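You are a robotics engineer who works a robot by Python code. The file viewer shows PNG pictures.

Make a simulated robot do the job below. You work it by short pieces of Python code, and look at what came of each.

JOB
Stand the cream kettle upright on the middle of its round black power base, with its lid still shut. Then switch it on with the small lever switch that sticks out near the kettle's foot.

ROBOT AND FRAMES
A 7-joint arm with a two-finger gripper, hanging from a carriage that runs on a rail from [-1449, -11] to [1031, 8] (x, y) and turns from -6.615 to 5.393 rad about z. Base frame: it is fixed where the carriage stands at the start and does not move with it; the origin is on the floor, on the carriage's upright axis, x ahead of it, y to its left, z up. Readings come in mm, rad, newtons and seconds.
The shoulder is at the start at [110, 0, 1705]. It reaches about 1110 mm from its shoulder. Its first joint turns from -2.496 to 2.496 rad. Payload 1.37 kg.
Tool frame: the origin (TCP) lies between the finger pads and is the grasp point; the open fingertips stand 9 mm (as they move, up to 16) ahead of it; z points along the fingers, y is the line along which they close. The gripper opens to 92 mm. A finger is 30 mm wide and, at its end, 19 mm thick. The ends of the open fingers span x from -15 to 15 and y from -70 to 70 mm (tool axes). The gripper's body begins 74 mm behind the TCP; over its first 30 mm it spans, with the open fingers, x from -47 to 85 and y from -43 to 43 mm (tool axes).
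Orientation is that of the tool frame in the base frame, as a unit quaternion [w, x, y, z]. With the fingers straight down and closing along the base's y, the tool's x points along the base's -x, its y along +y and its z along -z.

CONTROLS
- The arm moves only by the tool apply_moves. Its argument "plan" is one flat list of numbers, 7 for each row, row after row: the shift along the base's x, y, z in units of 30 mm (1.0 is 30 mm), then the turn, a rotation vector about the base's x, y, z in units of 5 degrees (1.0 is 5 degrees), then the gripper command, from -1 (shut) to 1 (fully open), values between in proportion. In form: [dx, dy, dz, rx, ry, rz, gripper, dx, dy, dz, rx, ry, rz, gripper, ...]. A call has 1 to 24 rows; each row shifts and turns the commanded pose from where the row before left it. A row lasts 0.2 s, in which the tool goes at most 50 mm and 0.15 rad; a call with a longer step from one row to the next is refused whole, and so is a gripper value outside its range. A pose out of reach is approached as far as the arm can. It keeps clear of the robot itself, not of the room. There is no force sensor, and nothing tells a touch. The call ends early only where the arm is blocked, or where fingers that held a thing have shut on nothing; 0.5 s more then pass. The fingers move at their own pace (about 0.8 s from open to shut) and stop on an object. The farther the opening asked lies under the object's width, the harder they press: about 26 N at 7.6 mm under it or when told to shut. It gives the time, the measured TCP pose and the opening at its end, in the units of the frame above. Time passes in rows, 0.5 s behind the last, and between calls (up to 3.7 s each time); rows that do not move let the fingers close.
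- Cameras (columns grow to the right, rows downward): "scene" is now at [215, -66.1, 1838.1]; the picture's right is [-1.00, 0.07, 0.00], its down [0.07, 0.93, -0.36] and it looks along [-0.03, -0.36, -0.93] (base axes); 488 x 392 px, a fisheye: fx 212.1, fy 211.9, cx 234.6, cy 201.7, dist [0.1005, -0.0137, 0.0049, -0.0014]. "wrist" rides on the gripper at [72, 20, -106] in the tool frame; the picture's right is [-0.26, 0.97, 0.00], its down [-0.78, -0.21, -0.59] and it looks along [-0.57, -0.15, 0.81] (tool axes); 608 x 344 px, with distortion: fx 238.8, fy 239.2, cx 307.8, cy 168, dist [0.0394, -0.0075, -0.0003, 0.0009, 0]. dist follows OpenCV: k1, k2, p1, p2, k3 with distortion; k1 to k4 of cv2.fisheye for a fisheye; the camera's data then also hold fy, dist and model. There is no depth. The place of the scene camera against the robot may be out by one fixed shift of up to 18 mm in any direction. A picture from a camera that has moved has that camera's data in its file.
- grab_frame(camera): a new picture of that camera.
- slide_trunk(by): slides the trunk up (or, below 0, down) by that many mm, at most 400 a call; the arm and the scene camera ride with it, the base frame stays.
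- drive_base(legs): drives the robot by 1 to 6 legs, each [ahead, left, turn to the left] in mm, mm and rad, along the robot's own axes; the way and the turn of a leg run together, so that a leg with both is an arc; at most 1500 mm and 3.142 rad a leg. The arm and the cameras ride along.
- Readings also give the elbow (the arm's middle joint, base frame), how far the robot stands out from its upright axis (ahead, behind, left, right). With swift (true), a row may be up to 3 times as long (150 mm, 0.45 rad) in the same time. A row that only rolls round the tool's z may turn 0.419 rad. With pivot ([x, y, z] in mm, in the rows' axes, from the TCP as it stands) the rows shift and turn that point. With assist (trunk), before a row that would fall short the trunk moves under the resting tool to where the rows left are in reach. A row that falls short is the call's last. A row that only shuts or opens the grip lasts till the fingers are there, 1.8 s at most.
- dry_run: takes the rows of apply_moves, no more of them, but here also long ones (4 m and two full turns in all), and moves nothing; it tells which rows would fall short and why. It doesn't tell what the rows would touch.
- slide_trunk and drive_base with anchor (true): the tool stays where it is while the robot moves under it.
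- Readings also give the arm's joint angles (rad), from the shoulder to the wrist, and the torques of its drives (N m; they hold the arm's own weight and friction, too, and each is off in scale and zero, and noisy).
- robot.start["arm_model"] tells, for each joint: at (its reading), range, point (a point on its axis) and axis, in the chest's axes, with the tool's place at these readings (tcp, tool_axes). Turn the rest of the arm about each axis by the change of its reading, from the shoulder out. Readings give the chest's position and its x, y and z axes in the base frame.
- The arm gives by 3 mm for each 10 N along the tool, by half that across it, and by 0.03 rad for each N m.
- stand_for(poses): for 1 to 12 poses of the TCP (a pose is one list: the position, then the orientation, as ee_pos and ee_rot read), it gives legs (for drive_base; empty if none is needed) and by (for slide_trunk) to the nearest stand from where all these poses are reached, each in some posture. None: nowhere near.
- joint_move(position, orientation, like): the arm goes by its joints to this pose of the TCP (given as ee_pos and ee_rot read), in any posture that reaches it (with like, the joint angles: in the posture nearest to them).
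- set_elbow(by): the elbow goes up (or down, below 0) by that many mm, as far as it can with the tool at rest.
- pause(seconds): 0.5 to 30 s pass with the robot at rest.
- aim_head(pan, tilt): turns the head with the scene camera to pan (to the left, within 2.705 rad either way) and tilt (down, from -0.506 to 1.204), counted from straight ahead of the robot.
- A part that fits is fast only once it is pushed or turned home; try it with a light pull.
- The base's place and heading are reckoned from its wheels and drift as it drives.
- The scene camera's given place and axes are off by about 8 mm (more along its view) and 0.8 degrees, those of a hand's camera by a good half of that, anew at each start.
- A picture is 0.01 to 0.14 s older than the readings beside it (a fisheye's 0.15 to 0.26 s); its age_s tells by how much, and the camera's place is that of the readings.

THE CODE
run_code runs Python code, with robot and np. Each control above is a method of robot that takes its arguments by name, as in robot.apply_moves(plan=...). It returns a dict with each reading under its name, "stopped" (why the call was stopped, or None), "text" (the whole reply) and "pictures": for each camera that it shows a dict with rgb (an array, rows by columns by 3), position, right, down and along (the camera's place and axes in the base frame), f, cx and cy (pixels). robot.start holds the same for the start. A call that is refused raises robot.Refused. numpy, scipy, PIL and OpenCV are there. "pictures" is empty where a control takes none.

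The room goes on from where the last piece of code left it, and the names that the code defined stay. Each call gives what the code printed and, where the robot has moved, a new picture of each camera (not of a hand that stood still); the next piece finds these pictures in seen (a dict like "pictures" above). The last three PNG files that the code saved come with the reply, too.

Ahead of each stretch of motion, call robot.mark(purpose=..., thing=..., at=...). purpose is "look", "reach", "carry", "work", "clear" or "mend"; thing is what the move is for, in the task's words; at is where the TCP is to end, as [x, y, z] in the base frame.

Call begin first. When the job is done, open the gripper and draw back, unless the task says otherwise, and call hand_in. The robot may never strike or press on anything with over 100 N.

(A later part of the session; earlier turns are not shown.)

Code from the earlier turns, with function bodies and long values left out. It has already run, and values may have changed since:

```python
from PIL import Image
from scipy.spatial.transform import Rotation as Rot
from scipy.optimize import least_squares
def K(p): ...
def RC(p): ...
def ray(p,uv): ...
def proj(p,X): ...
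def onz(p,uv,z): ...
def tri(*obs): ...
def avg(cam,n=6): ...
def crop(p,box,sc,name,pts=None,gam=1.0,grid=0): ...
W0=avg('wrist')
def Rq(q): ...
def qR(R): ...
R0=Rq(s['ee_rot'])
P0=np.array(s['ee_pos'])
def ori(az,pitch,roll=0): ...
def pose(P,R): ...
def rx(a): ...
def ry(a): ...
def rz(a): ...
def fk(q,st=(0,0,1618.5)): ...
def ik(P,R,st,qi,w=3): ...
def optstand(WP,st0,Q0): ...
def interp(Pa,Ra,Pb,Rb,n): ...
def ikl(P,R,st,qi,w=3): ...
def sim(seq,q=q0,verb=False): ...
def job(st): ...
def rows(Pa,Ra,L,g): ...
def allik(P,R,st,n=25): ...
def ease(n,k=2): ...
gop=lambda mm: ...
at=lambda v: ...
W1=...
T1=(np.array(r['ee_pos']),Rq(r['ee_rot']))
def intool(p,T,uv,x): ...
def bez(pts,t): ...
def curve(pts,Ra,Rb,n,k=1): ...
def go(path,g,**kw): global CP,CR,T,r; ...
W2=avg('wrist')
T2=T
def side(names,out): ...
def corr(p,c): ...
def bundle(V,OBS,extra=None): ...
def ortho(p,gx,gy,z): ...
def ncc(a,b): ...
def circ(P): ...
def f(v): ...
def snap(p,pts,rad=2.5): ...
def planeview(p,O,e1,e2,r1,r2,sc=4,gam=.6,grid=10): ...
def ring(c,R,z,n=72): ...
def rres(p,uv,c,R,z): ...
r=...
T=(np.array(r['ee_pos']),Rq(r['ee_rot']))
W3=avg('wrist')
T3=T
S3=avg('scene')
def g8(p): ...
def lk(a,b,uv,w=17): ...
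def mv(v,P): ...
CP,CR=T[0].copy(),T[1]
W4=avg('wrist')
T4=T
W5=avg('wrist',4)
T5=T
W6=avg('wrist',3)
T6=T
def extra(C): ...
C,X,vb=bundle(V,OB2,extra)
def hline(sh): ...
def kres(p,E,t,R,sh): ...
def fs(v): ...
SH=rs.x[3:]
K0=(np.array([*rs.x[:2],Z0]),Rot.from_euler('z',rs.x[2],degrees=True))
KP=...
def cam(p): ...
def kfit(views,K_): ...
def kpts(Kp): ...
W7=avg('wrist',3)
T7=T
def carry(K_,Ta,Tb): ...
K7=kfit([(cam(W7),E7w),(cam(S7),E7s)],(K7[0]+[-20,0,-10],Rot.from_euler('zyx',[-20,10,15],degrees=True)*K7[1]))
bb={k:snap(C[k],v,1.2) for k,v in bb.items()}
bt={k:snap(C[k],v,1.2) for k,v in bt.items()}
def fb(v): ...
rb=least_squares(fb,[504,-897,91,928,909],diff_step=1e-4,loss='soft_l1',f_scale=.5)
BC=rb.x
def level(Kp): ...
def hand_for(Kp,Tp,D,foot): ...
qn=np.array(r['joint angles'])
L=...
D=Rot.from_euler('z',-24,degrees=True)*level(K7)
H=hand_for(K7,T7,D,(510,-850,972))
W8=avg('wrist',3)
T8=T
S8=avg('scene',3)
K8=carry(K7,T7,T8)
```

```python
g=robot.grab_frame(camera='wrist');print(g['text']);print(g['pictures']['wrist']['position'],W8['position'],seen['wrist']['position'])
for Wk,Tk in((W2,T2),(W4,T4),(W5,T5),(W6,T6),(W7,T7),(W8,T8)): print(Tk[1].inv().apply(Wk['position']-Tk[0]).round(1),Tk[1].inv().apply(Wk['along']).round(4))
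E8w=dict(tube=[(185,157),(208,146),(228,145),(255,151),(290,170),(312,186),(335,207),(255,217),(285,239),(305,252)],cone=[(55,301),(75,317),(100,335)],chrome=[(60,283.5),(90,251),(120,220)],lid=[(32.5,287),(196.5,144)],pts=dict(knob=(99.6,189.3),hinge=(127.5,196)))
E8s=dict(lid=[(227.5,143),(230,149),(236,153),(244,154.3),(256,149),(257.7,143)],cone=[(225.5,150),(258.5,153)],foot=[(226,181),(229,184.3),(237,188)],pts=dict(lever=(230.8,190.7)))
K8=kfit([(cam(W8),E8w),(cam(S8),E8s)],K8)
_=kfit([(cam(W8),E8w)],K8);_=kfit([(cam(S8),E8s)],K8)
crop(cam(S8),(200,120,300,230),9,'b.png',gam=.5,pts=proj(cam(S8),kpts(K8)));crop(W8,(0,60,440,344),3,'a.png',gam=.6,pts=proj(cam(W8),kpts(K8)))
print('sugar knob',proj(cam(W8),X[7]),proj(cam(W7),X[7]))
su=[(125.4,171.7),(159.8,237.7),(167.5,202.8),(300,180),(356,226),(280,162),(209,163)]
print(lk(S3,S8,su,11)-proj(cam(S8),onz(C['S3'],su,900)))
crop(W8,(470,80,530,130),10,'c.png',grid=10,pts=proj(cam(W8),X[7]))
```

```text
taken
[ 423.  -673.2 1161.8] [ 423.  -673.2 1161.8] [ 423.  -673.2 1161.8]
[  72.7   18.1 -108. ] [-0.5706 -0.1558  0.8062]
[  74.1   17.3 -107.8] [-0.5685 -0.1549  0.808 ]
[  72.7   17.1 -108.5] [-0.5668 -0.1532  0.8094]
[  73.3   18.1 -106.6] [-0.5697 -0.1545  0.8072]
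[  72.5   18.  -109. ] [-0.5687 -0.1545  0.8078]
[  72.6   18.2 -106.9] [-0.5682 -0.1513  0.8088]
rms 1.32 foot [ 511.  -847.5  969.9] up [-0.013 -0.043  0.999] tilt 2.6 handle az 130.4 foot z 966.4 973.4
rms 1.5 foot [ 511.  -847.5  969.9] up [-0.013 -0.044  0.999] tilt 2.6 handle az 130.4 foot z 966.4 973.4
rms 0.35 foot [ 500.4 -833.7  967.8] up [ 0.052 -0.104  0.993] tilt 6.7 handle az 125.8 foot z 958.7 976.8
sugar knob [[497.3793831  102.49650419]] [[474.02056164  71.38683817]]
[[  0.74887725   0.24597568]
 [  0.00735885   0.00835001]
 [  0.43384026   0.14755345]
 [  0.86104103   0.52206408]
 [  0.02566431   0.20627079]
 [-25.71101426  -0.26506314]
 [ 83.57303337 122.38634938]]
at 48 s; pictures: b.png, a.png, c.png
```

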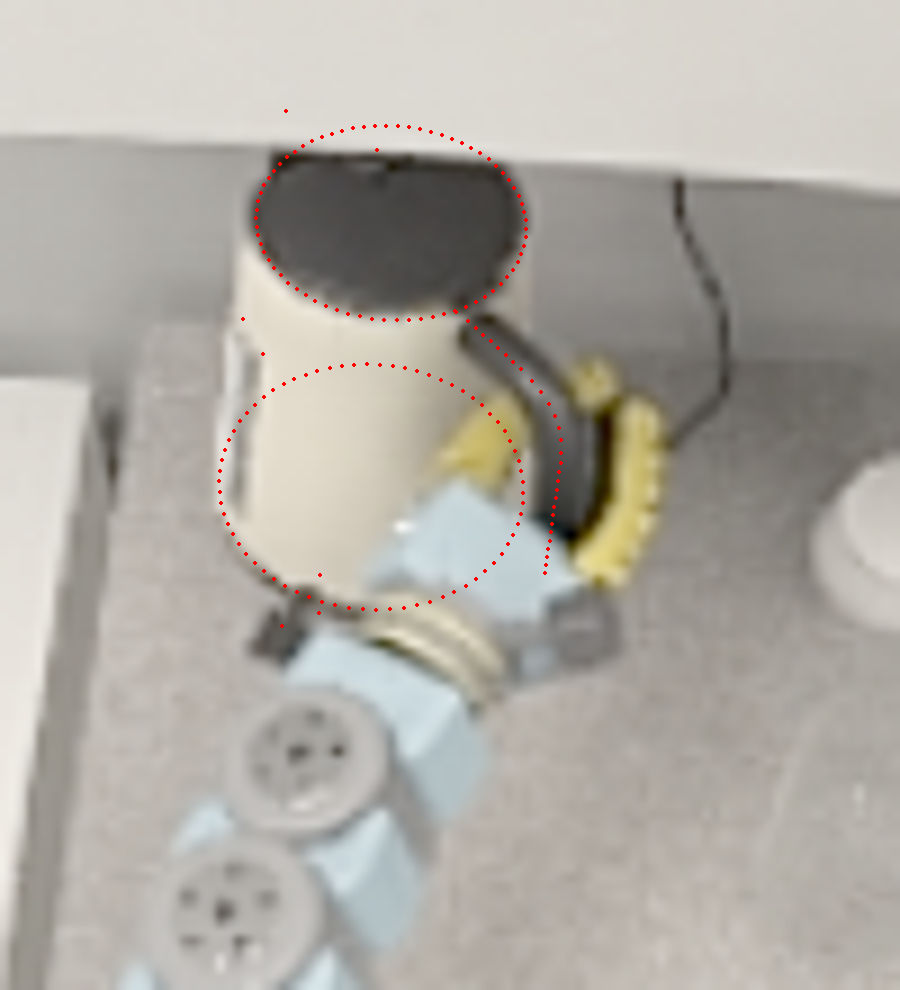

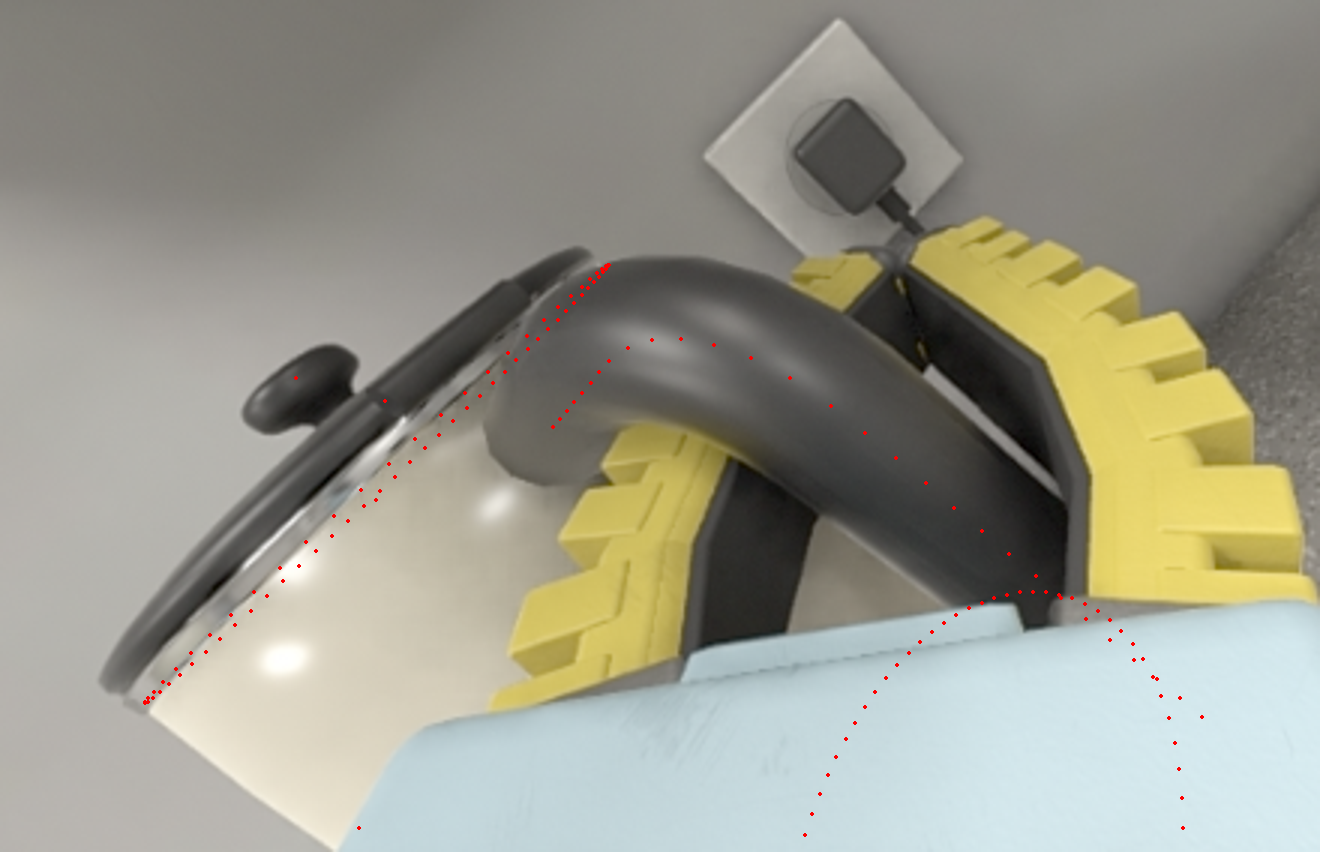

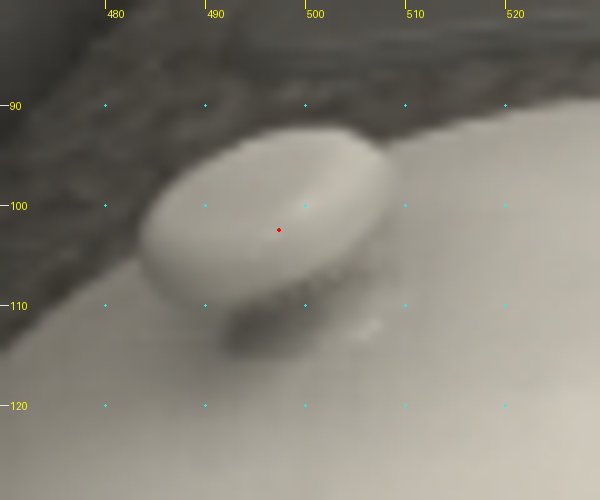

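```python
D=level(K8)
H=hand_for(K8,(CP,CR),D,(BC[0]-1.5,BC[1]-1,937));print(H[0])
go(curve([CP,H[0]+[0,0,25],H[0]],CR,H[1],8,3),-1)
W9=avg('wrist',3);T9=T;S9=avg('scene',4)
def camT(p): return np.array(p['position']),Rot.from_matrix(RC(p).T)
K9=carry(K8,camT(W8),camT(W9))
def track(a,b,E): return {pt:({n:tuple(lk(a,b,[u],31)[0]) for n,u in uv.items()} if pt=='pts' else lk(a,b,uv,31)) for pt,uv in E.items()}
print(K9[0],lk(W8,W9,[(99.6,189.3),(127.5,196),(40,288)],31))
crop(cam(S9),(210,130,290,210),10,'b1.png',gam=.5,grid=10);crop(cam(S9),(210,130,290,210),10,'b2.png',gam=.5,pts=proj(cam(S9),np.vstack([kpts(K9),ring(BC,BC[2],BC[3],36)])));side(['b1.png','b2.png'],'b.png')
crop(W9,(0,60,440,344),3,'a.png',gam=.6,pts=proj(cam(W9),kpts(K9)),grid=10)
```

```text
[ 406.37064661 -840.06815265 1080.06827516]
t: 49.8
ee_pos: [402.3, -842.2, 1079.8]
ee_rot: [-0.539, -0.188, 0.631, -0.525]
opening: 1.1
joint angles: [-0.101, 0.197, 0.061, 0.134, 1.007, 0.278, 2.833]
joint torques: [0.64, 42.67, 6.87, 29.83, -1.92, 8.06, 1.01]
elbow: [522.4, -412.1, 1128.9]
joints allow a turn about the tool's z of: [0.175, -6.283]
trunk travel left (down, up): [-477.0, 104.0]
robot x, y, heading: [474.4, 6.5, -1.435]
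stands out: [850.0, 141.0, 100.0, 200.0]
chest position: [474.0, 5.9, 1559.9]
chest axes: [[0.1281, -0.9918, -0.0011], [0.9918, 0.1281, 0.0001], [0.0001, -0.0011, 1.0]]
head pan, tilt: [-0.07, 1.101]
err [-4.1 -2.1 -0.3] [ 0.33 -0.15  0.1 ]
[ 503.12876232 -900.2918275   936.76191136] [[ 99.129944 191.749   ]
 [127.21947  196.44029 ]
 [ 36.194633 290.22415 ]]
at 50 s; pictures: scene, wrist, b.png, a.png
```

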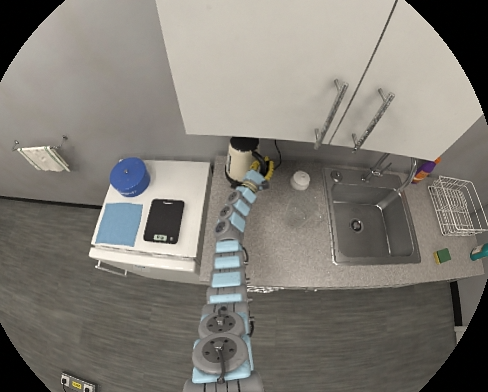

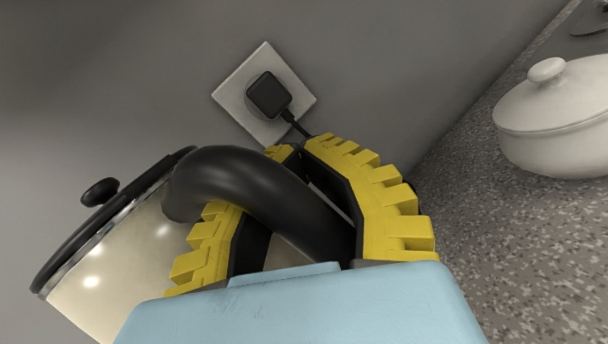

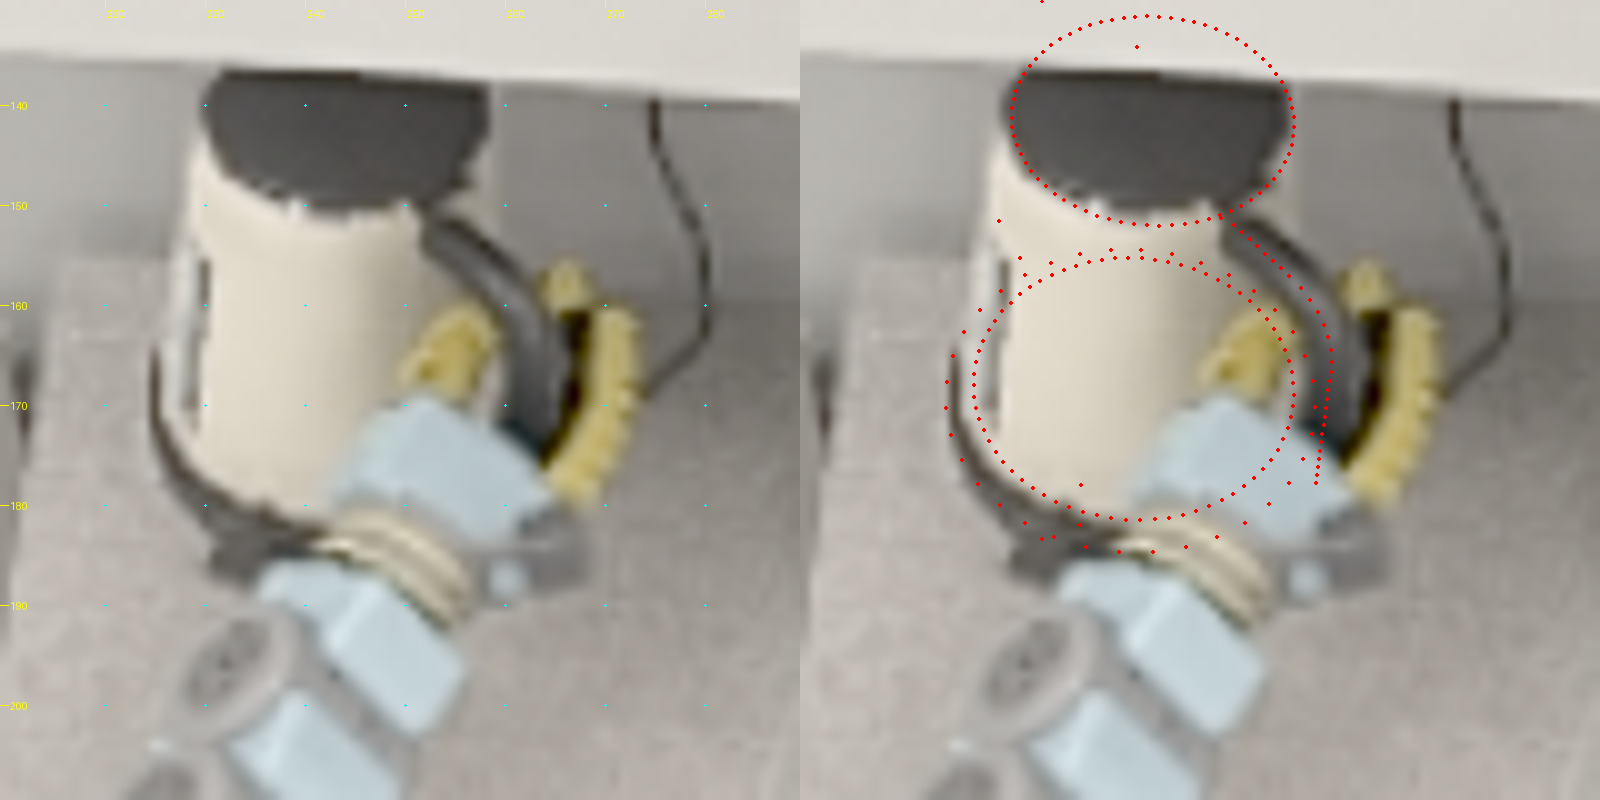

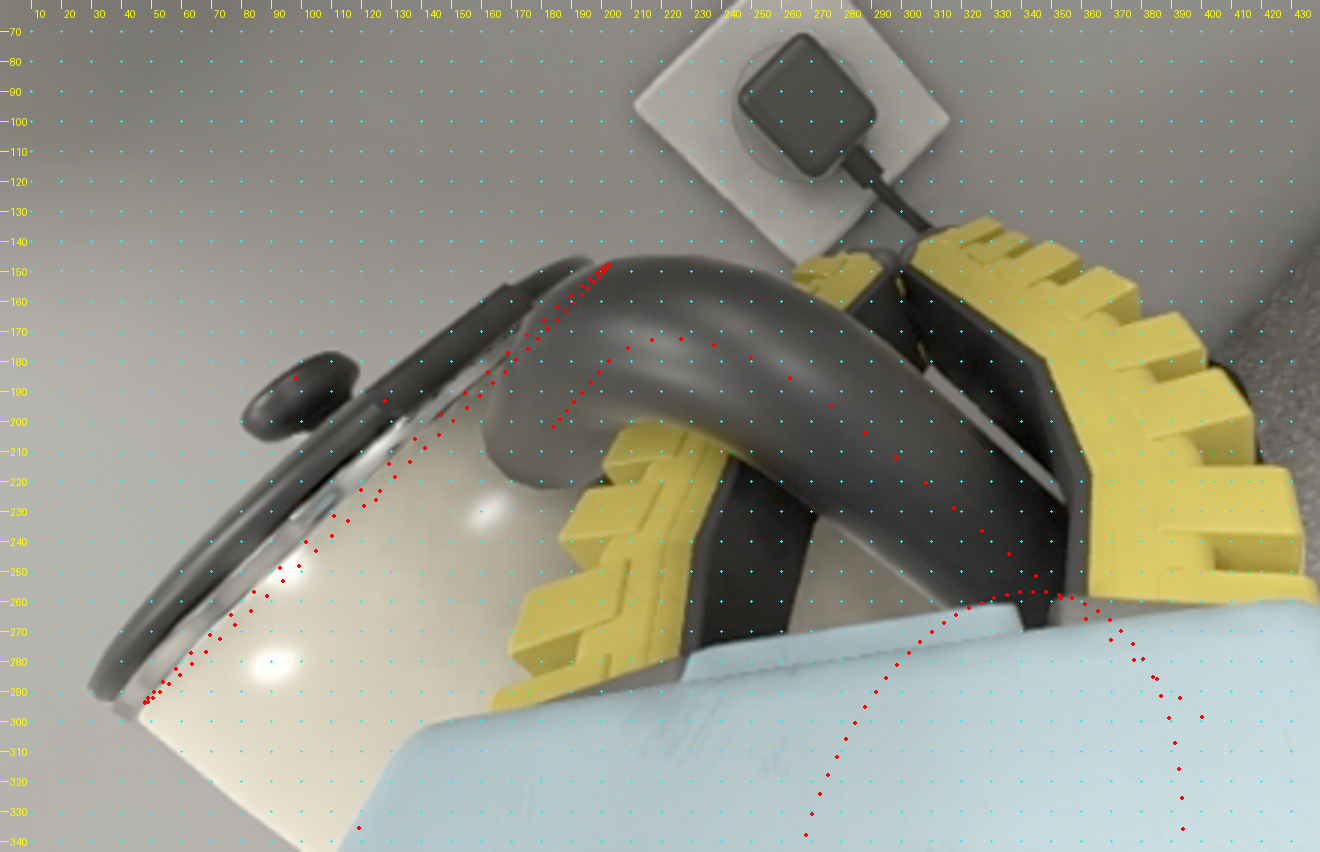

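```python
E9w=dict(tube=[(185,157),(208,146),(228,145),(255,151),(290,170),(312,186),(335,207),(255,217),(285,239),(305,252)],cone=[(52,304),(72,321),(95,339)],chrome=[(58,285),(89,252),(120,221)],lid=[(29,290)],pts=dict(knob=(99.5,191.6),hinge=(127.3,196.4)))
E9s=dict(lid=[(229.5,141),(231.5,146),(236,149.3),(244,151),(256.5,146),(258.5,141)],cone=[(228,148),(259,153)],pts=dict(lever=(233.4,185.6)))
K9=kfit([(cam(W9),E9w),(cam(S9),E9s)],K9)
eb=snap(W9,[(408,182.5),(412.5,187),(415.5,194),(418,205)],1.5);print(eb,np.hypot(*(onz(cam(W9),eb,BC[3])[:,:2]-BC[:2]).T),np.hypot(*(onz(cam(W9),eb,BC[4])[:,:2]-BC[:2]).T))
crop(W9,(340,140,460,270),8,'a.png',gam=.5,pts=proj(cam(W9),np.vstack([ring(BC,BC[2],BC[3],200),ring(BC,BC[2],BC[4],200)])))
body=lambda Kp:Kp[1].apply(np.vstack([ring((0,0),SH[0],14,48),ring((0,0),SH[5],SH[4],48)]))+Kp[0]
crop(cam(S9),(215,130,275,200),12,'b1.png',gam=.6,pts=proj(cam(S9),np.vstack([body(K9),ring(BC,BC[2],BC[3],36),ring(BC,BC[2],BC[4],36)])))
crop(S3,(190,215,250,285),12,'b2.png',gam=.6,pts=proj(C['S3'],body(K0)));side(['b1.png','b2.png'],'b.png')
for v in(166,170): print(S9['rgb'][v,220:232].mean(1).round(),S3['rgb'][v,220:232].mean(1).round())
```

```text
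rms 0.81 foot [ 503.8 -890.6  934.2] up [ 0.004 -0.041  0.999] tilt 2.4 handle az 131.7 foot z 930.9 937.4
[[407.07407931 183.41250801]
 [411.36855658 187.90682731]
 [415.06007136 194.40799852]
 [417.48393976 204.80978479]] [192.1233314  185.24872704 176.46218631 163.78664451] [210.82614484 202.12475859 191.22622113 175.83015468]
[116. 113. 113. 121. 127.  39. 130. 167. 120.  86. 177. 187.] [119. 112. 110. 122. 128.  52.  22.  20.  26.  28.  29.  29.]
[112. 118. 121. 117. 112.  26. 136. 151.  85.  69. 192. 183.] [114. 114. 115. 114. 100.  23.  18.  27.  31.  31.  31.  31.]
at 50 s; pictures: a.png, b.png
```

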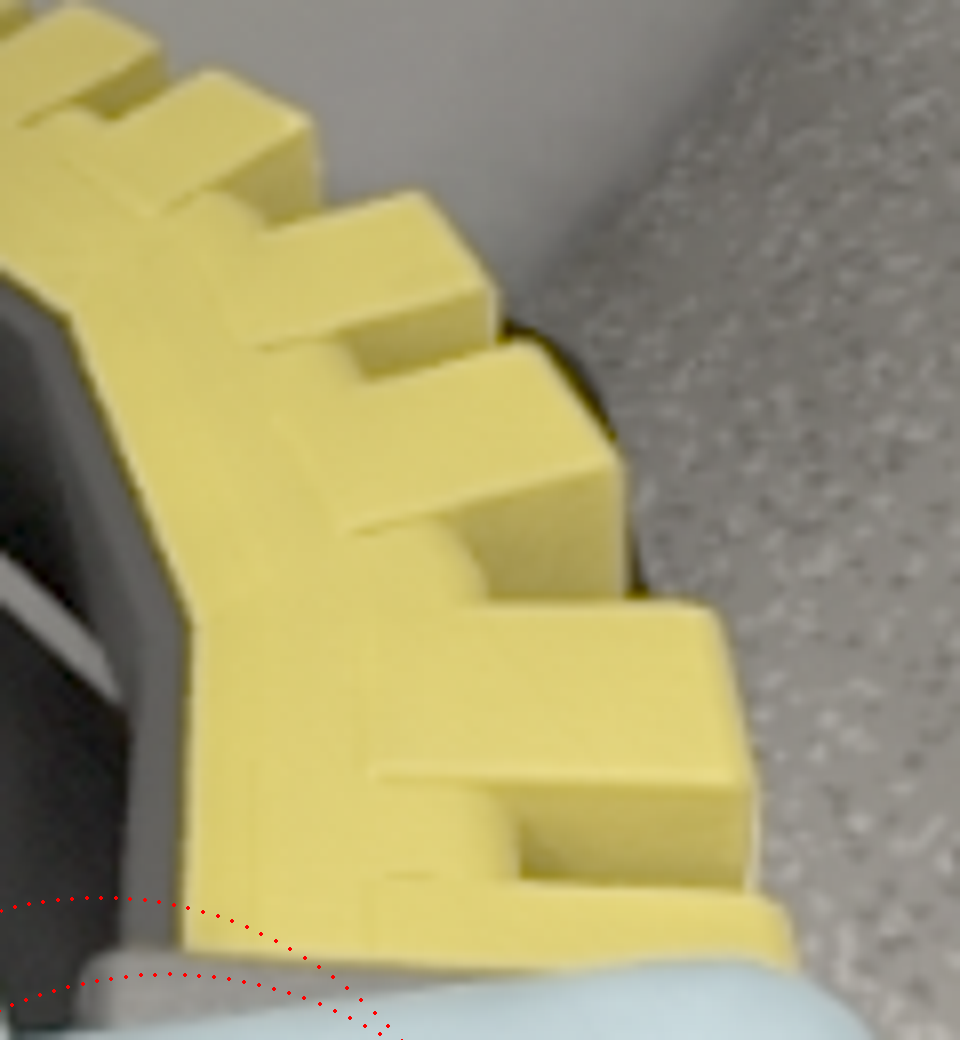

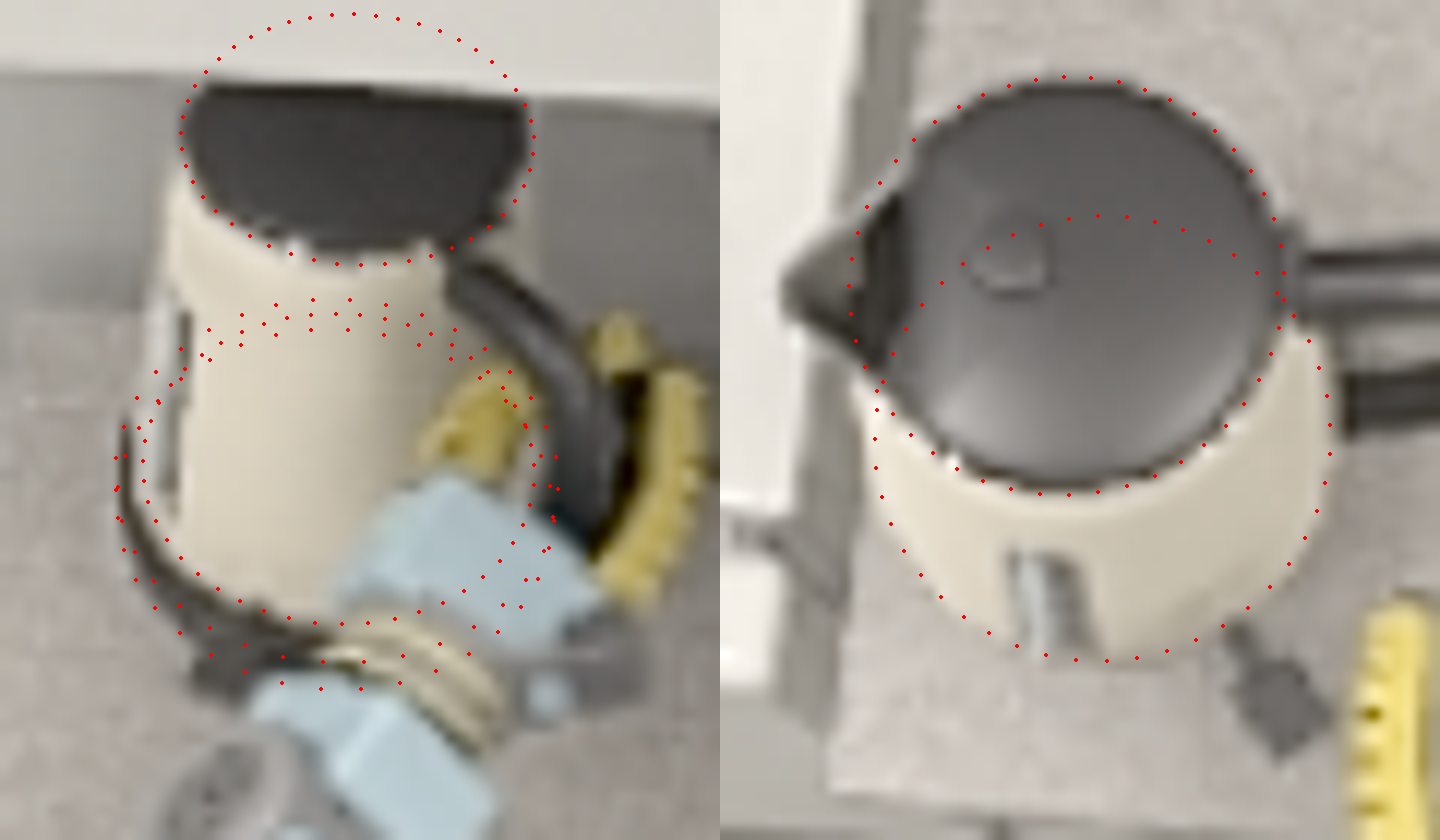

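```python
P_=CP.copy();sh=np.array([-1.5,-8.5,0])
pth=[(P_+sh*.5+[0,0,.5],CR),(P_+sh,CR),(P_+sh+[0,0,-3],CR),(P_+sh+[0,0,-7],CR),(P_+sh+[0,0,-11],CR),(P_+sh+[0,1.5,-15],CR),(P_+sh+[0,3,-18],CR)]
if go(pth,-1):
    W10=avg('wrist',3);T10=T;S10=avg('scene',4)
    K10=carry(K9,camT(W9),camT(W10));print(K10[0],lk(W9,W10,[(99.5,191.6),(127.3,196.4),(36,290)],31))
    crop(cam(S10),(210,130,290,210),10,'b.png',gam=.5,grid=10)
    crop(W10,(0,60,440,344),3,'a.png',gam=.6,pts=proj(cam(W10),kpts(K10)),grid=10)
```

```text
t: 51.6
ee_pos: [402.6, -847.4, 1066.8]
ee_rot: [-0.534, -0.182, 0.632, -0.531]
opening: 0.1
joint angles: [-0.12, 0.222, 0.07, 0.086, 0.932, 0.3, 2.979]
joint torques: [0.51, 18.57, 1.56, 2.19, -0.46, -0.54, 0.38]
elbow: [527.3, -426.3, 1133.7]
joints allow a turn about the tool's z of: [0.0, -6.283]
trunk travel left (down, up): [-477.0, 104.0]
robot x, y, heading: [474.4, 6.5, -1.435]
stands out: [857.0, 140.0, 100.0, 202.0]
chest position: [473.9, 5.2, 1560.1]
chest axes: [[0.1281, -0.9918, -0.0002], [0.9918, 0.1281, -0.0001], [0.0001, -0.0001, 1.0]]
head pan, tilt: [-0.07, 1.101]
err [-2.3 -1.8  4.7] [-0.3  -1.06  0.32]
[ 504.28695224 -896.89869116  923.09259459] [[ 88.63993 191.96689]
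 [117.82961 199.87933]
 [ 26.67789 295.4324 ]]
at 52 s; pictures: scene, wrist, b.png, a.png
```

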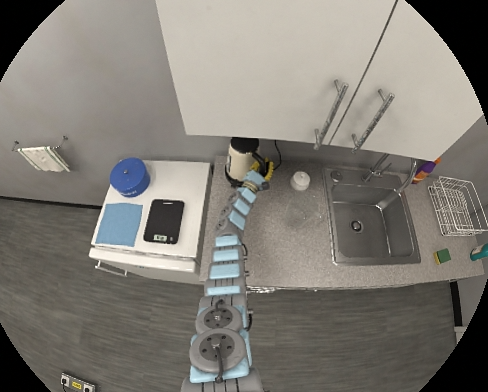

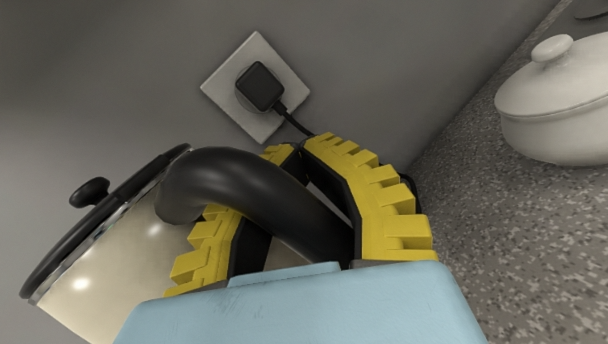

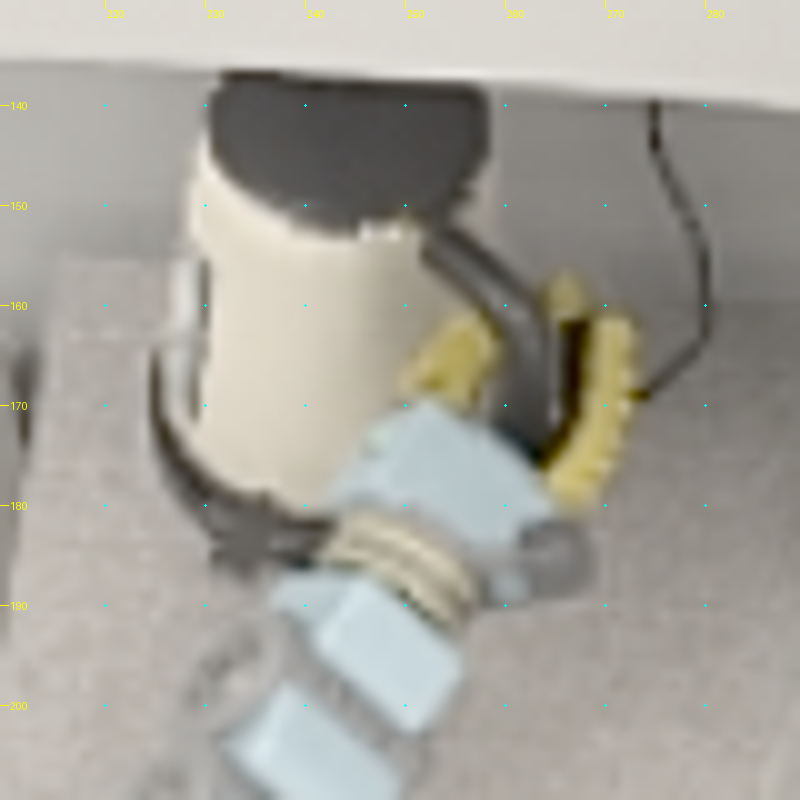

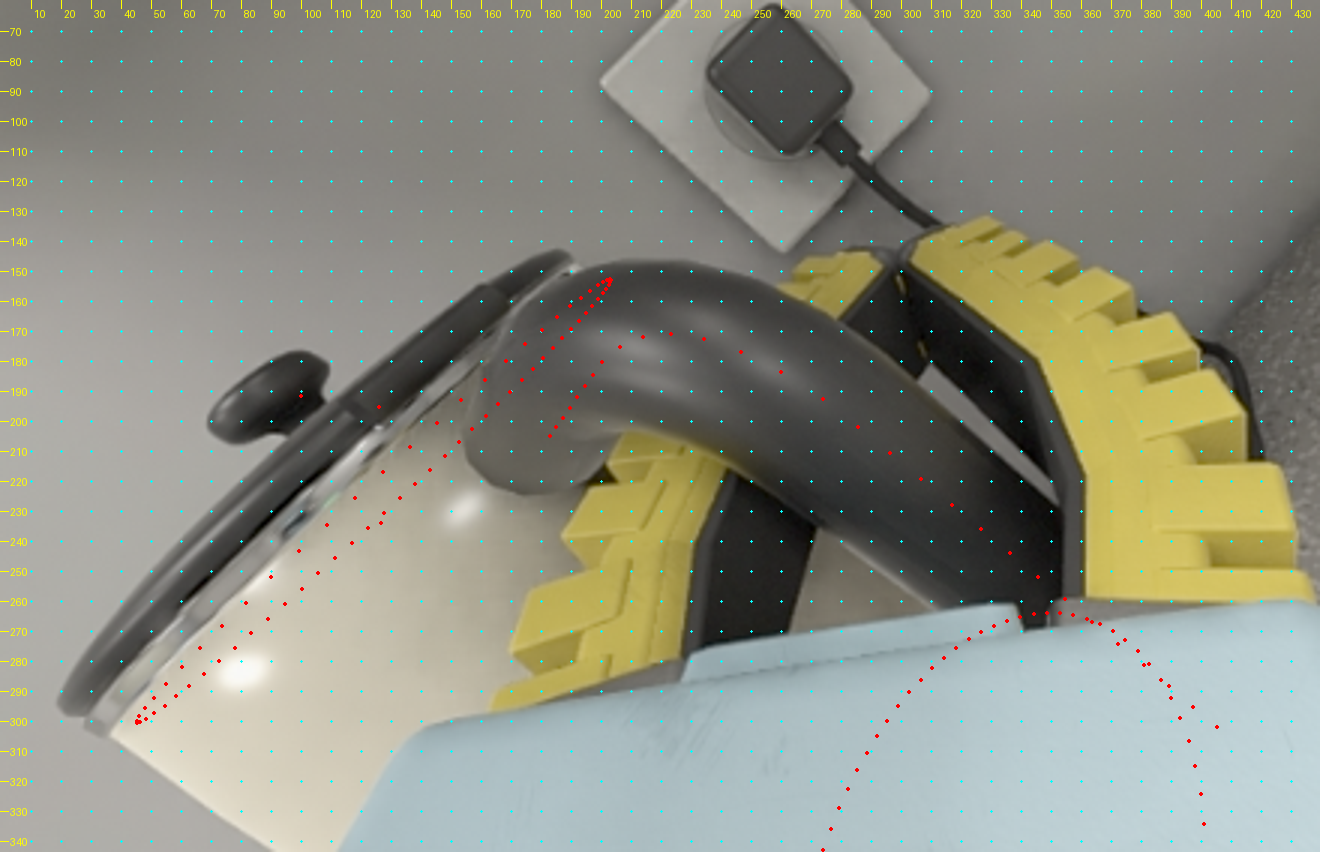

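```python
E10w=dict(tube=[(178,159),(200,148),(222,147),(250,152),(288,172),(310,189),(335,211),(255,224),(282,242),(302,255)],cone=[(42,308),(60,321),(82,337)],chrome=[(48,290),(78,257),(110,225)],lid=[(18,295),(188,144.5)],pts=dict(knob=(88.8,192),hinge=(117.8,199.8)))
E10s=dict(lid=[(230,142),(232,147.5),(237,151),(244,152.8),(256.5,147.5),(258.7,142)],cone=[(228.3,149),(259,153)],pts=dict(lever=(233.6,184.3)))
K10=kfit([(cam(W10),E10w),(cam(S10),E10s)],K10)
def toolof(p):
    t,R=camT(p);L=[(Tk[1].inv().apply(Wk['position']-Tk[0]),Tk[1].inv()*camT(Wk)[1]) for Wk,Tk in((W0,(P0,R0)),(W1,T1),(W2,T2),(W3,T3),(W4,T4),(W5,T5),(W6,T6),(W7,T7),(W8,T8),(W9,T9),(W10,T10))]
    Rt=R*Rot.concatenate([l[1] for l in L]).mean().inv();return t-Rt.apply(np.mean([l[0] for l in L],0)),Rt
TT=toolof(W10);print(TT[0],T10[0],CP)
print('w0',intool(cam(W10),TT,[(300,150),(341,180),(353.5,217),(354,257)],15),intool(cam(W10),TT,[(329,131),(375,155),(397,173),(412,194),(427,214),(431,250)],13))
print('w0L',intool(cam(W10),TT,[(297,150),(245,215),(235,240),(232,276)],15),intool(cam(W10),TT,[(266,146),(201,215),(187,238),(169,277)],13))
print('w20',intool(cam(W5),toolof(W5),[(317,141),(346,178),(355,217),(356,257)],15),intool(cam(W5),toolof(W5),[(343,126),(384,153),(400,168),(414,192),(428,214)],13))
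print('w40',intool(cam(W4),toolof(W4),[(334,132),(353,176),(359,215),(358,257)],15),intool(cam(W4),toolof(W4),[(367,122),(395,155),(407,167),(419,190),(430,216)],13))
print(TT[1].inv().apply(K10[1].apply(hline(SH)[20:130:10])+K10[0]-TT[0]).round(1))
```

```text
rms 1.84 foot [ 497.7 -902.7  925.7] up [0.027 0.017 0.999] tilt 1.8 handle az 130.5 foot z 923.2 928.2
[ 402.36627789 -846.49154833 1066.79875024] [ 402.6 -847.4 1066.8] [ 404.87064661 -845.56815265 1062.06827516]
w0 [[ 15.    0.9  -8.2]
 [ 15.   18.4 -37.6]
 [ 15.   20.3 -57. ]
 [ 15.   18.2 -71.1]] [[ 13.   16.5   8.2]
 [ 13.   34.5 -23.1]
 [ 13.   39.4 -37.6]
 [ 13.   40.8 -49.7]
 [ 13.   41.9 -59. ]
 [ 13.   38.3 -70.9]]
w0L [[ 15.   -0.6  -7.6]
 [ 15.  -19.7 -46.7]
 [ 15.  -20.8 -57.9]
 [ 15.  -18.1 -71.1]] [[ 13.  -20.4   8. ]
 [ 13.  -42.3 -39.5]
 [ 13.  -43.5 -50.9]
 [ 13.  -42.8 -66.5]]
w20 [[ 15.    9.8  -3.2]
 [ 15.   20.4 -37. ]
 [ 15.   20.7 -57.2]
 [ 15.   18.8 -71.1]] [[ 13.   24.4  10.2]
 [ 13.   38.3 -23.1]
 [ 13.   41.3 -35. ]
 [ 13.   41.7 -48.9]
 [ 13.   42.2 -59. ]]
w40 [[ 15.   19.1   2. ]
 [ 15.   23.2 -36.6]
 [ 15.   22.1 -56.6]
 [ 15.   19.3 -71.2]] [[ 13.   37.2   8.2]
 [ 13.   42.  -26.1]
 [ 13.   43.8 -35.3]
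 [ 13.   43.4 -48.4]
 [ 13.   42.4 -59.9]]
[[ 12.  -59.5 -22.2]
 [ 16.7 -53.3 -25. ]
 [ 20.9 -47.7 -27.4]
 [ 26.5 -38.1 -31.5]
 [ 28.3 -29.  -35. ]
 [ 26.4 -20.6 -38. ]
 [ 20.7 -12.7 -40.4]
 [ 12.3  -6.1 -42.2]
 [  4.   -0.7 -43.4]
 [ -4.3   4.6 -44.6]
 [-12.6  10.  -45.9]]
at 52 s; pictures: none, as the robot has not moved
```

```python
def fingerpts(w):
    zi=[-72,-57,-37,np.interp(w,[0,20,40],[-8,-3,2]),np.interp(w,[0,20,40],[8,12,15])]
    yi=[19,20.5+w*.04,18.4+w*.12,w*.48,w*.46]
    zo=[-72,-57,-37,-23,10];yo=[40,42.5+w*.01,41+w*.1,35.5+w*.19,18.5+w*.5]
    P=[]
    for z in np.linspace(-72,zi[-1],30):
        a=np.interp(z,zi,yi);b=np.interp(z,zo,yo)
        for x in np.linspace(-15,15,5): P+=[[x,a,z],[x*.93,b,z]]
        for y in np.linspace(a,b,5)[1:-1]: P+=[[15,y,z],[-15,y,z]]
    P=np.array(P);return np.vstack([P,P*[1,-1,1]])
BODY=np.array([[x,y,-74] for x in np.linspace(-47,47,9) for y in np.linspace(-43,43,9)]+[[x,y,-80] for x in(60,75,88) for y in(0,20,40)])
HL=np.vstack([hline(SH),np.linspace([125,0,70],[118,0,50],8),np.linspace([118,0,50],[75,0,36],15)])
from scipy.spatial import cKDTree
HT=cKDTree(HL)
def clr(P,R,w,Kp):
    Q=Kp[1].inv().apply(R.apply(np.vstack([fingerpts(w),BODY]))+P-Kp[0])
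    dt=HT.query(Q)[0]-11.2;db=np.maximum(np.hypot(Q[:,0],Q[:,1])-np.interp(Q[:,2],[14,192],[78,60]),Q[:,2]-205)
    return dt,db
print([a.min().round(1) for a in clr(*TT,0,K10)]);print(TT[1].as_matrix().T.round(2))
bar_=lambda h:K10[1].apply([np.interp(h,[70,180.7],[125.7,119.3]),0,h])+K10[0]
def hp(h,az,pit,roll,depth,lat=0):
    R=ori(az,pit,roll);return bar_(h)+R.apply([0,lat,depth]),R
for name,key in dict(a=[(TT,0),(hp(135,240,-4,16,44),12),(hp(125,238,0,4,40,1),36),(hp(125,238,1,3,10,1),44),(hp(125,238,2,3,-45,1),44)],
                     b=[(TT,0),(hp(135,238,-4,16,44),12),(hp(125,232,0,4,40,1),36),(hp(125,232,1,3,10,1),44),(hp(125,232,2,3,-45,1),44)]).items():
    print(name)
    for (A_,wa),(B_,wb) in zip(key[:-1],key[1:]):
        for (P,R),w in zip(interp(*A_,*B_,4),np.linspace(wa,wb,5)[1:]): print('  ',P.round(),w,[a.min().round(1) for a in clr(P,R,w,K10)])
```

```text
[np.float64(-4.5), np.float64(13.2)]
[[-0.36  0.34  0.87]
 [-0.8   0.37 -0.48]
 [-0.48 -0.86  0.13]]
a
   [ 402. -846. 1066.] 3.0 [np.float64(-2.6), np.float64(12.6)]
   [ 401. -846. 1066.] 6.0 [np.float64(-0.8), np.float64(12.1)]
   [ 401. -846. 1065.] 9.0 [np.float64(0.7), np.float64(11.7)]
   [ 400. -846. 1064.] 12.0 [np.float64(1.9), np.float64(11.3)]
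   [ 400. -845. 1061.] 18.0 [np.float64(3.7), np.float64(10.7)]
   [ 400. -843. 1058.] 24.0 [np.float64(5.3), np.float64(10.2)]
   [ 400. -842. 1054.] 30.0 [np.float64(6.7), np.float64(9.6)]
   [ 400. -841. 1051.] 36.0 [np.float64(8.1), np.float64(8.9)]
   [ 404. -835. 1051.] 38.0 [np.float64(7.9), np.float64(9.6)]
   [ 407. -828. 1051.] 40.0 [np.float64(7.5), np.float64(10.0)]
   [ 411. -822. 1051.] 42.0 [np.float64(7.5), np.float64(9.6)]
   [ 415. -815. 1051.] 44.0 [np.float64(7.7), np.float64(9.5)]
   [ 423. -804. 1051.] 44.0 [np.float64(6.8), np.float64(12.9)]
   [ 430. -792. 1052.] 44.0 [np.float64(6.1), np.float64(18.4)]
   [ 437. -780. 1052.] 44.0 [np.float64(12.0), np.float64(25.7)]
   [ 445. -769. 1053.] 44.0 [np.float64(22.7), np.float64(34.3)]
b
   [ 402. -846. 1066.] 3.0 [np.float64(-2.6), np.float64(12.7)]
   [ 401. -846. 1066.] 6.0 [np.float64(-0.8), np.float64(12.2)]
   [ 400. -845. 1065.] 9.0 [np.float64(0.6), np.float64(11.8)]
   [ 399. -845. 1064.] 12.0 [np.float64(1.9), np.float64(11.5)]
   [ 398. -843. 1061.] 18.0 [np.float64(3.8), np.float64(11.0)]
   [ 398. -842. 1058.] 24.0 [np.float64(5.4), np.float64(10.6)]
   [ 397. -840. 1054.] 30.0 [np.float64(6.8), np.float64(10.3)]
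   [ 396. -838. 1051.] 36.0 [np.float64(8.1), np.float64(10.1)]
   [ 401. -832. 1051.] 38.0 [np.float64(7.9), np.float64(11.0)]
   [ 405. -827. 1051.] 40.0 [np.float64(7.6), np.float64(11.6)]
   [ 410. -821. 1051.] 42.0 [np.float64(7.6), np.float64(11.9)]
   [ 415. -815. 1051.] 44.0 [np.float64(7.7), np.float64(11.7)]
   [ 423. -804. 1051.] 44.0 [np.float64(6.9), np.float64(13.0)]
   [ 432. -793. 1052.] 44.0 [np.float64(6.1), np.float64(16.5)]
   [ 440. -782. 1052.] 44.0 [np.float64(11.9), np.float64(22.0)]
   [ 448. -771. 1053.] 44.0 [np.float64(22.6), np.float64(29.2)]
at 52 s; pictures: none, as the robot has not moved
```

```python
key=[((CP,CR),0,0),(hp(135,239,-4,16,44),12,3),(hp(125,235,0,4,40,1),36,3),(hp(125,235,1,3,28,1),44,2),(hp(125,235,2,3,-10,1),44,3),(hp(125,235,6,2,-60,1),44,3)]
pth=[];gs=[]
for (A_,wa,_),(B_,wb,n) in zip(key[:-1],key[1:]):
    pth+=interp(*A_,*B_,n);gs+=[gop(w) for w in np.linspace(wa,wb,n+1)[1:]]
gs=[gop(w) for w in(0,14,22,30,38,44)]+[gop(44)]*(len(pth)-6)
robot.mark(purpose='clear',thing='cream kettle',at=[float(v) for v in pth[-1][0]])
if go(pth,gs):
    W11=avg('wrist',4);T11=T;S11=avg('scene',4)
    crop(cam(S11),(210,130,290,210),10,'b.png',gam=.5,grid=10)
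    crop(W11,(0,0,440,344),3,'a.png',gam=.6,pts=proj(cam(W11),kpts(K10)),grid=10)
```

```text
t: 55.3
ee_pos: [452.5, -758.3, 1058.1]
ee_rot: [-0.588, -0.332, 0.664, -0.32]
opening: 44.7
joint angles: [0.021, 0.099, -0.119, 0.29, 1.384, 0.269, 1.655]
joint torques: [0.41, 16.1, -0.44, 5.55, -1.65, -0.06, -0.04]
elbow: [574.5, -328.6, 1110.1]
joints allow a turn about the tool's z of: [1.222, -5.061]
trunk travel left (down, up): [-477.0, 104.0]
robot x, y, heading: [474.4, 6.5, -1.435]
stands out: [791.0, 140.0, 122.0, 158.0]
chest position: [474.0, 5.2, 1560.0]
chest axes: [[0.1281, -0.9918, -0.0001], [0.9918, 0.1281, 0.0], [0.0, -0.0001, 1.0]]
head pan, tilt: [-0.07, 1.101]
err [-2.5 -0.3  0.6] [-0.06  0.06  0.12]
at 55 s; pictures: scene, wrist, b.png, a.png
```

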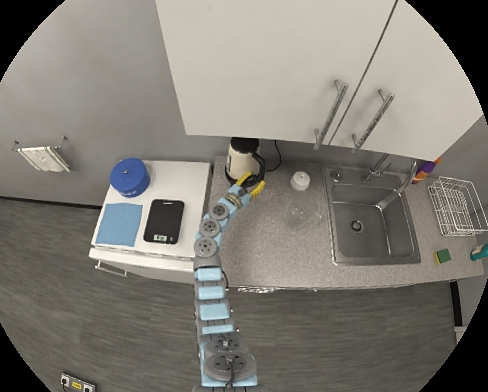

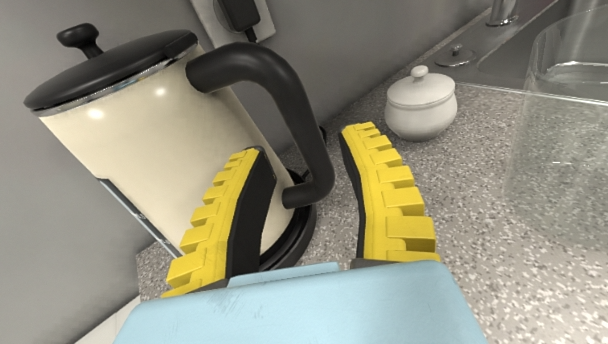

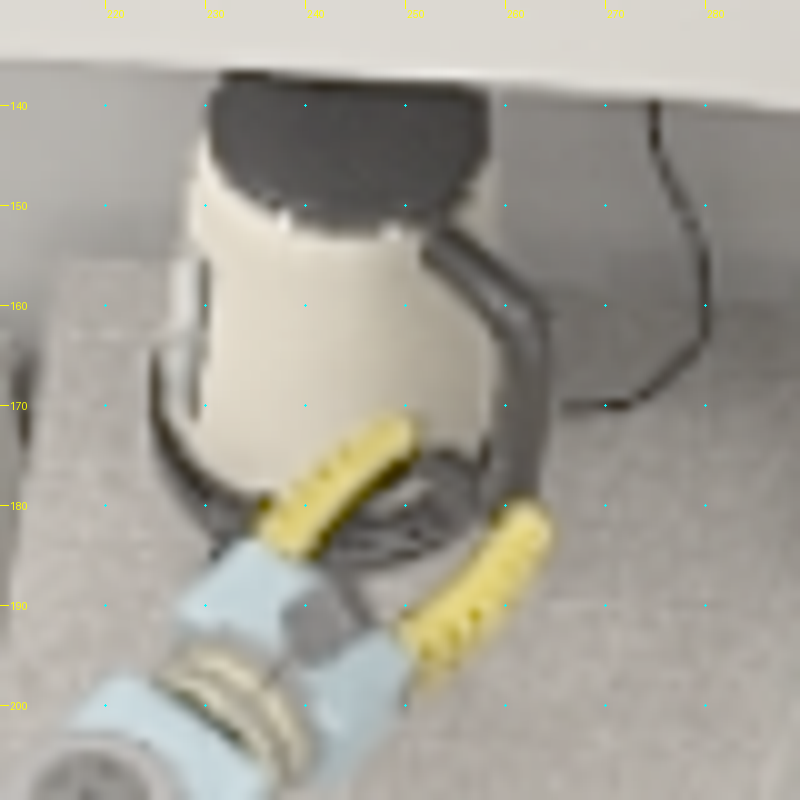

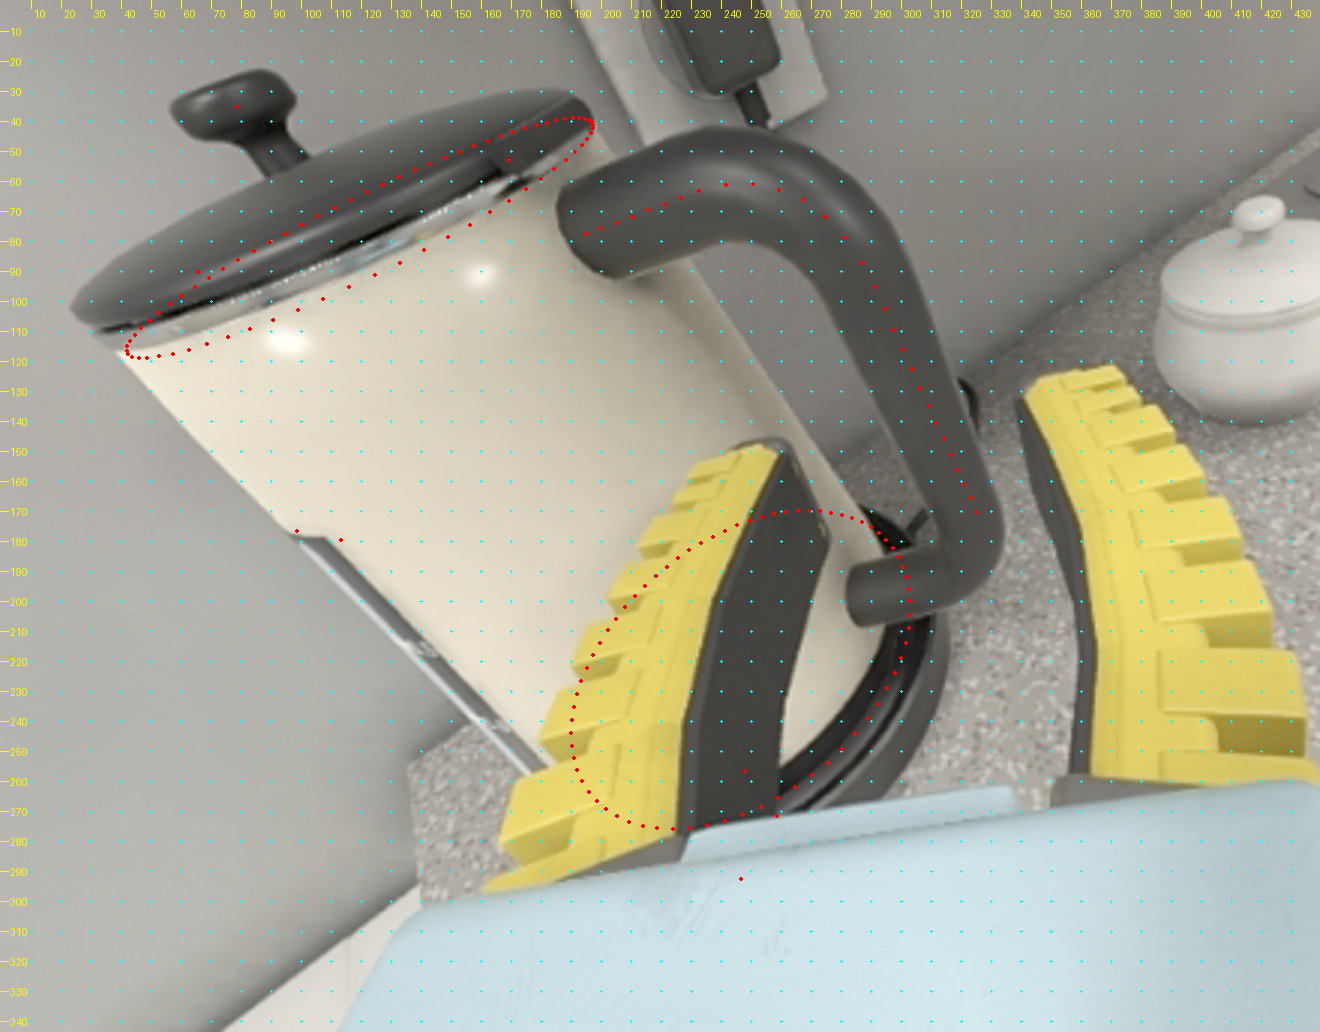

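```python
E11w=dict(tube=[(200,56),(220,47),(247,41.5),(272,50),(290,67),(303,96),(315,125),(328,158),(218,87),(245,79.5),(275,106),(290,134),(305,161)],cone=[(50,130),(70,151),(90,171),(240,101),(255,123),(280,160)],chrome=[(50,115),(80,106),(110,94),(140,80)],pts=dict(knob=(77.5,35)))
E11s=dict(lid=[(230,142),(232,147.5),(237,151),(244,152.8),(256.5,147.5),(258.7,142)],cone=[(228.3,149),(259,153)])
K11=kfit([(cam(W11),E11w),(cam(S11),E11s)],K10)
w=cam(W11)
print('sugar knob',proj(w,X[7]))
crop(w,(240,150,340,290),7,'a1.png',gam=.4,grid=10);crop(w,(240,150,340,290),7,'a2.png',gam=.4,pts=proj(w,np.vstack([kpts(K11)[:72],ring(BC,BC[2],BC[3],120),ring(BC,BC[2],BC[4],120)])));side(['a1.png','a2.png'],'a.png')
print({k:(K11[1].apply(v)+K11[0]).round(1) for k,v in KP.items()})
Image.fromarray(np.hstack([planeview(C[k],[K0[0][0],K0[0][1],931],K0[1].apply([np.sin(np.radians(59.4)),np.cos(np.radians(59.4)),0])*-1,K0[1].apply([np.cos(np.radians(59.4)),-np.sin(np.radians(59.4)),0]),(-40,40),(60,150),5) for k in('W1','W2','S0','S3')])).save('b.png')
```

```text
rms 0.45 foot [ 503.  -900.7  926. ] up [ 0.004 -0.002  1.   ] tilt 0.3 handle az 130.7 foot z 925.6 926.3
sugar knob [[417.7303358   71.79342991]]
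{'knob': array([ 512.3, -911.7, 1145.1]), 'hinge': array([ 474.5, -844.4, 1123.1]), 'lever': array([ 538.9, -795.1,  949.8]), 'spout': array([ 555. , -964.2, 1115. ]), 'g1': array([ 565.4, -878.9, 1068.6]), 'g2': array([ 554.5, -859.3, 1069.1]), 'stem': array([ 523.7, -826.6,  947.7]), 'pad': array([ 522.5, -806.4,  945.4])}
at 55 s; pictures: a.png, b.png
```

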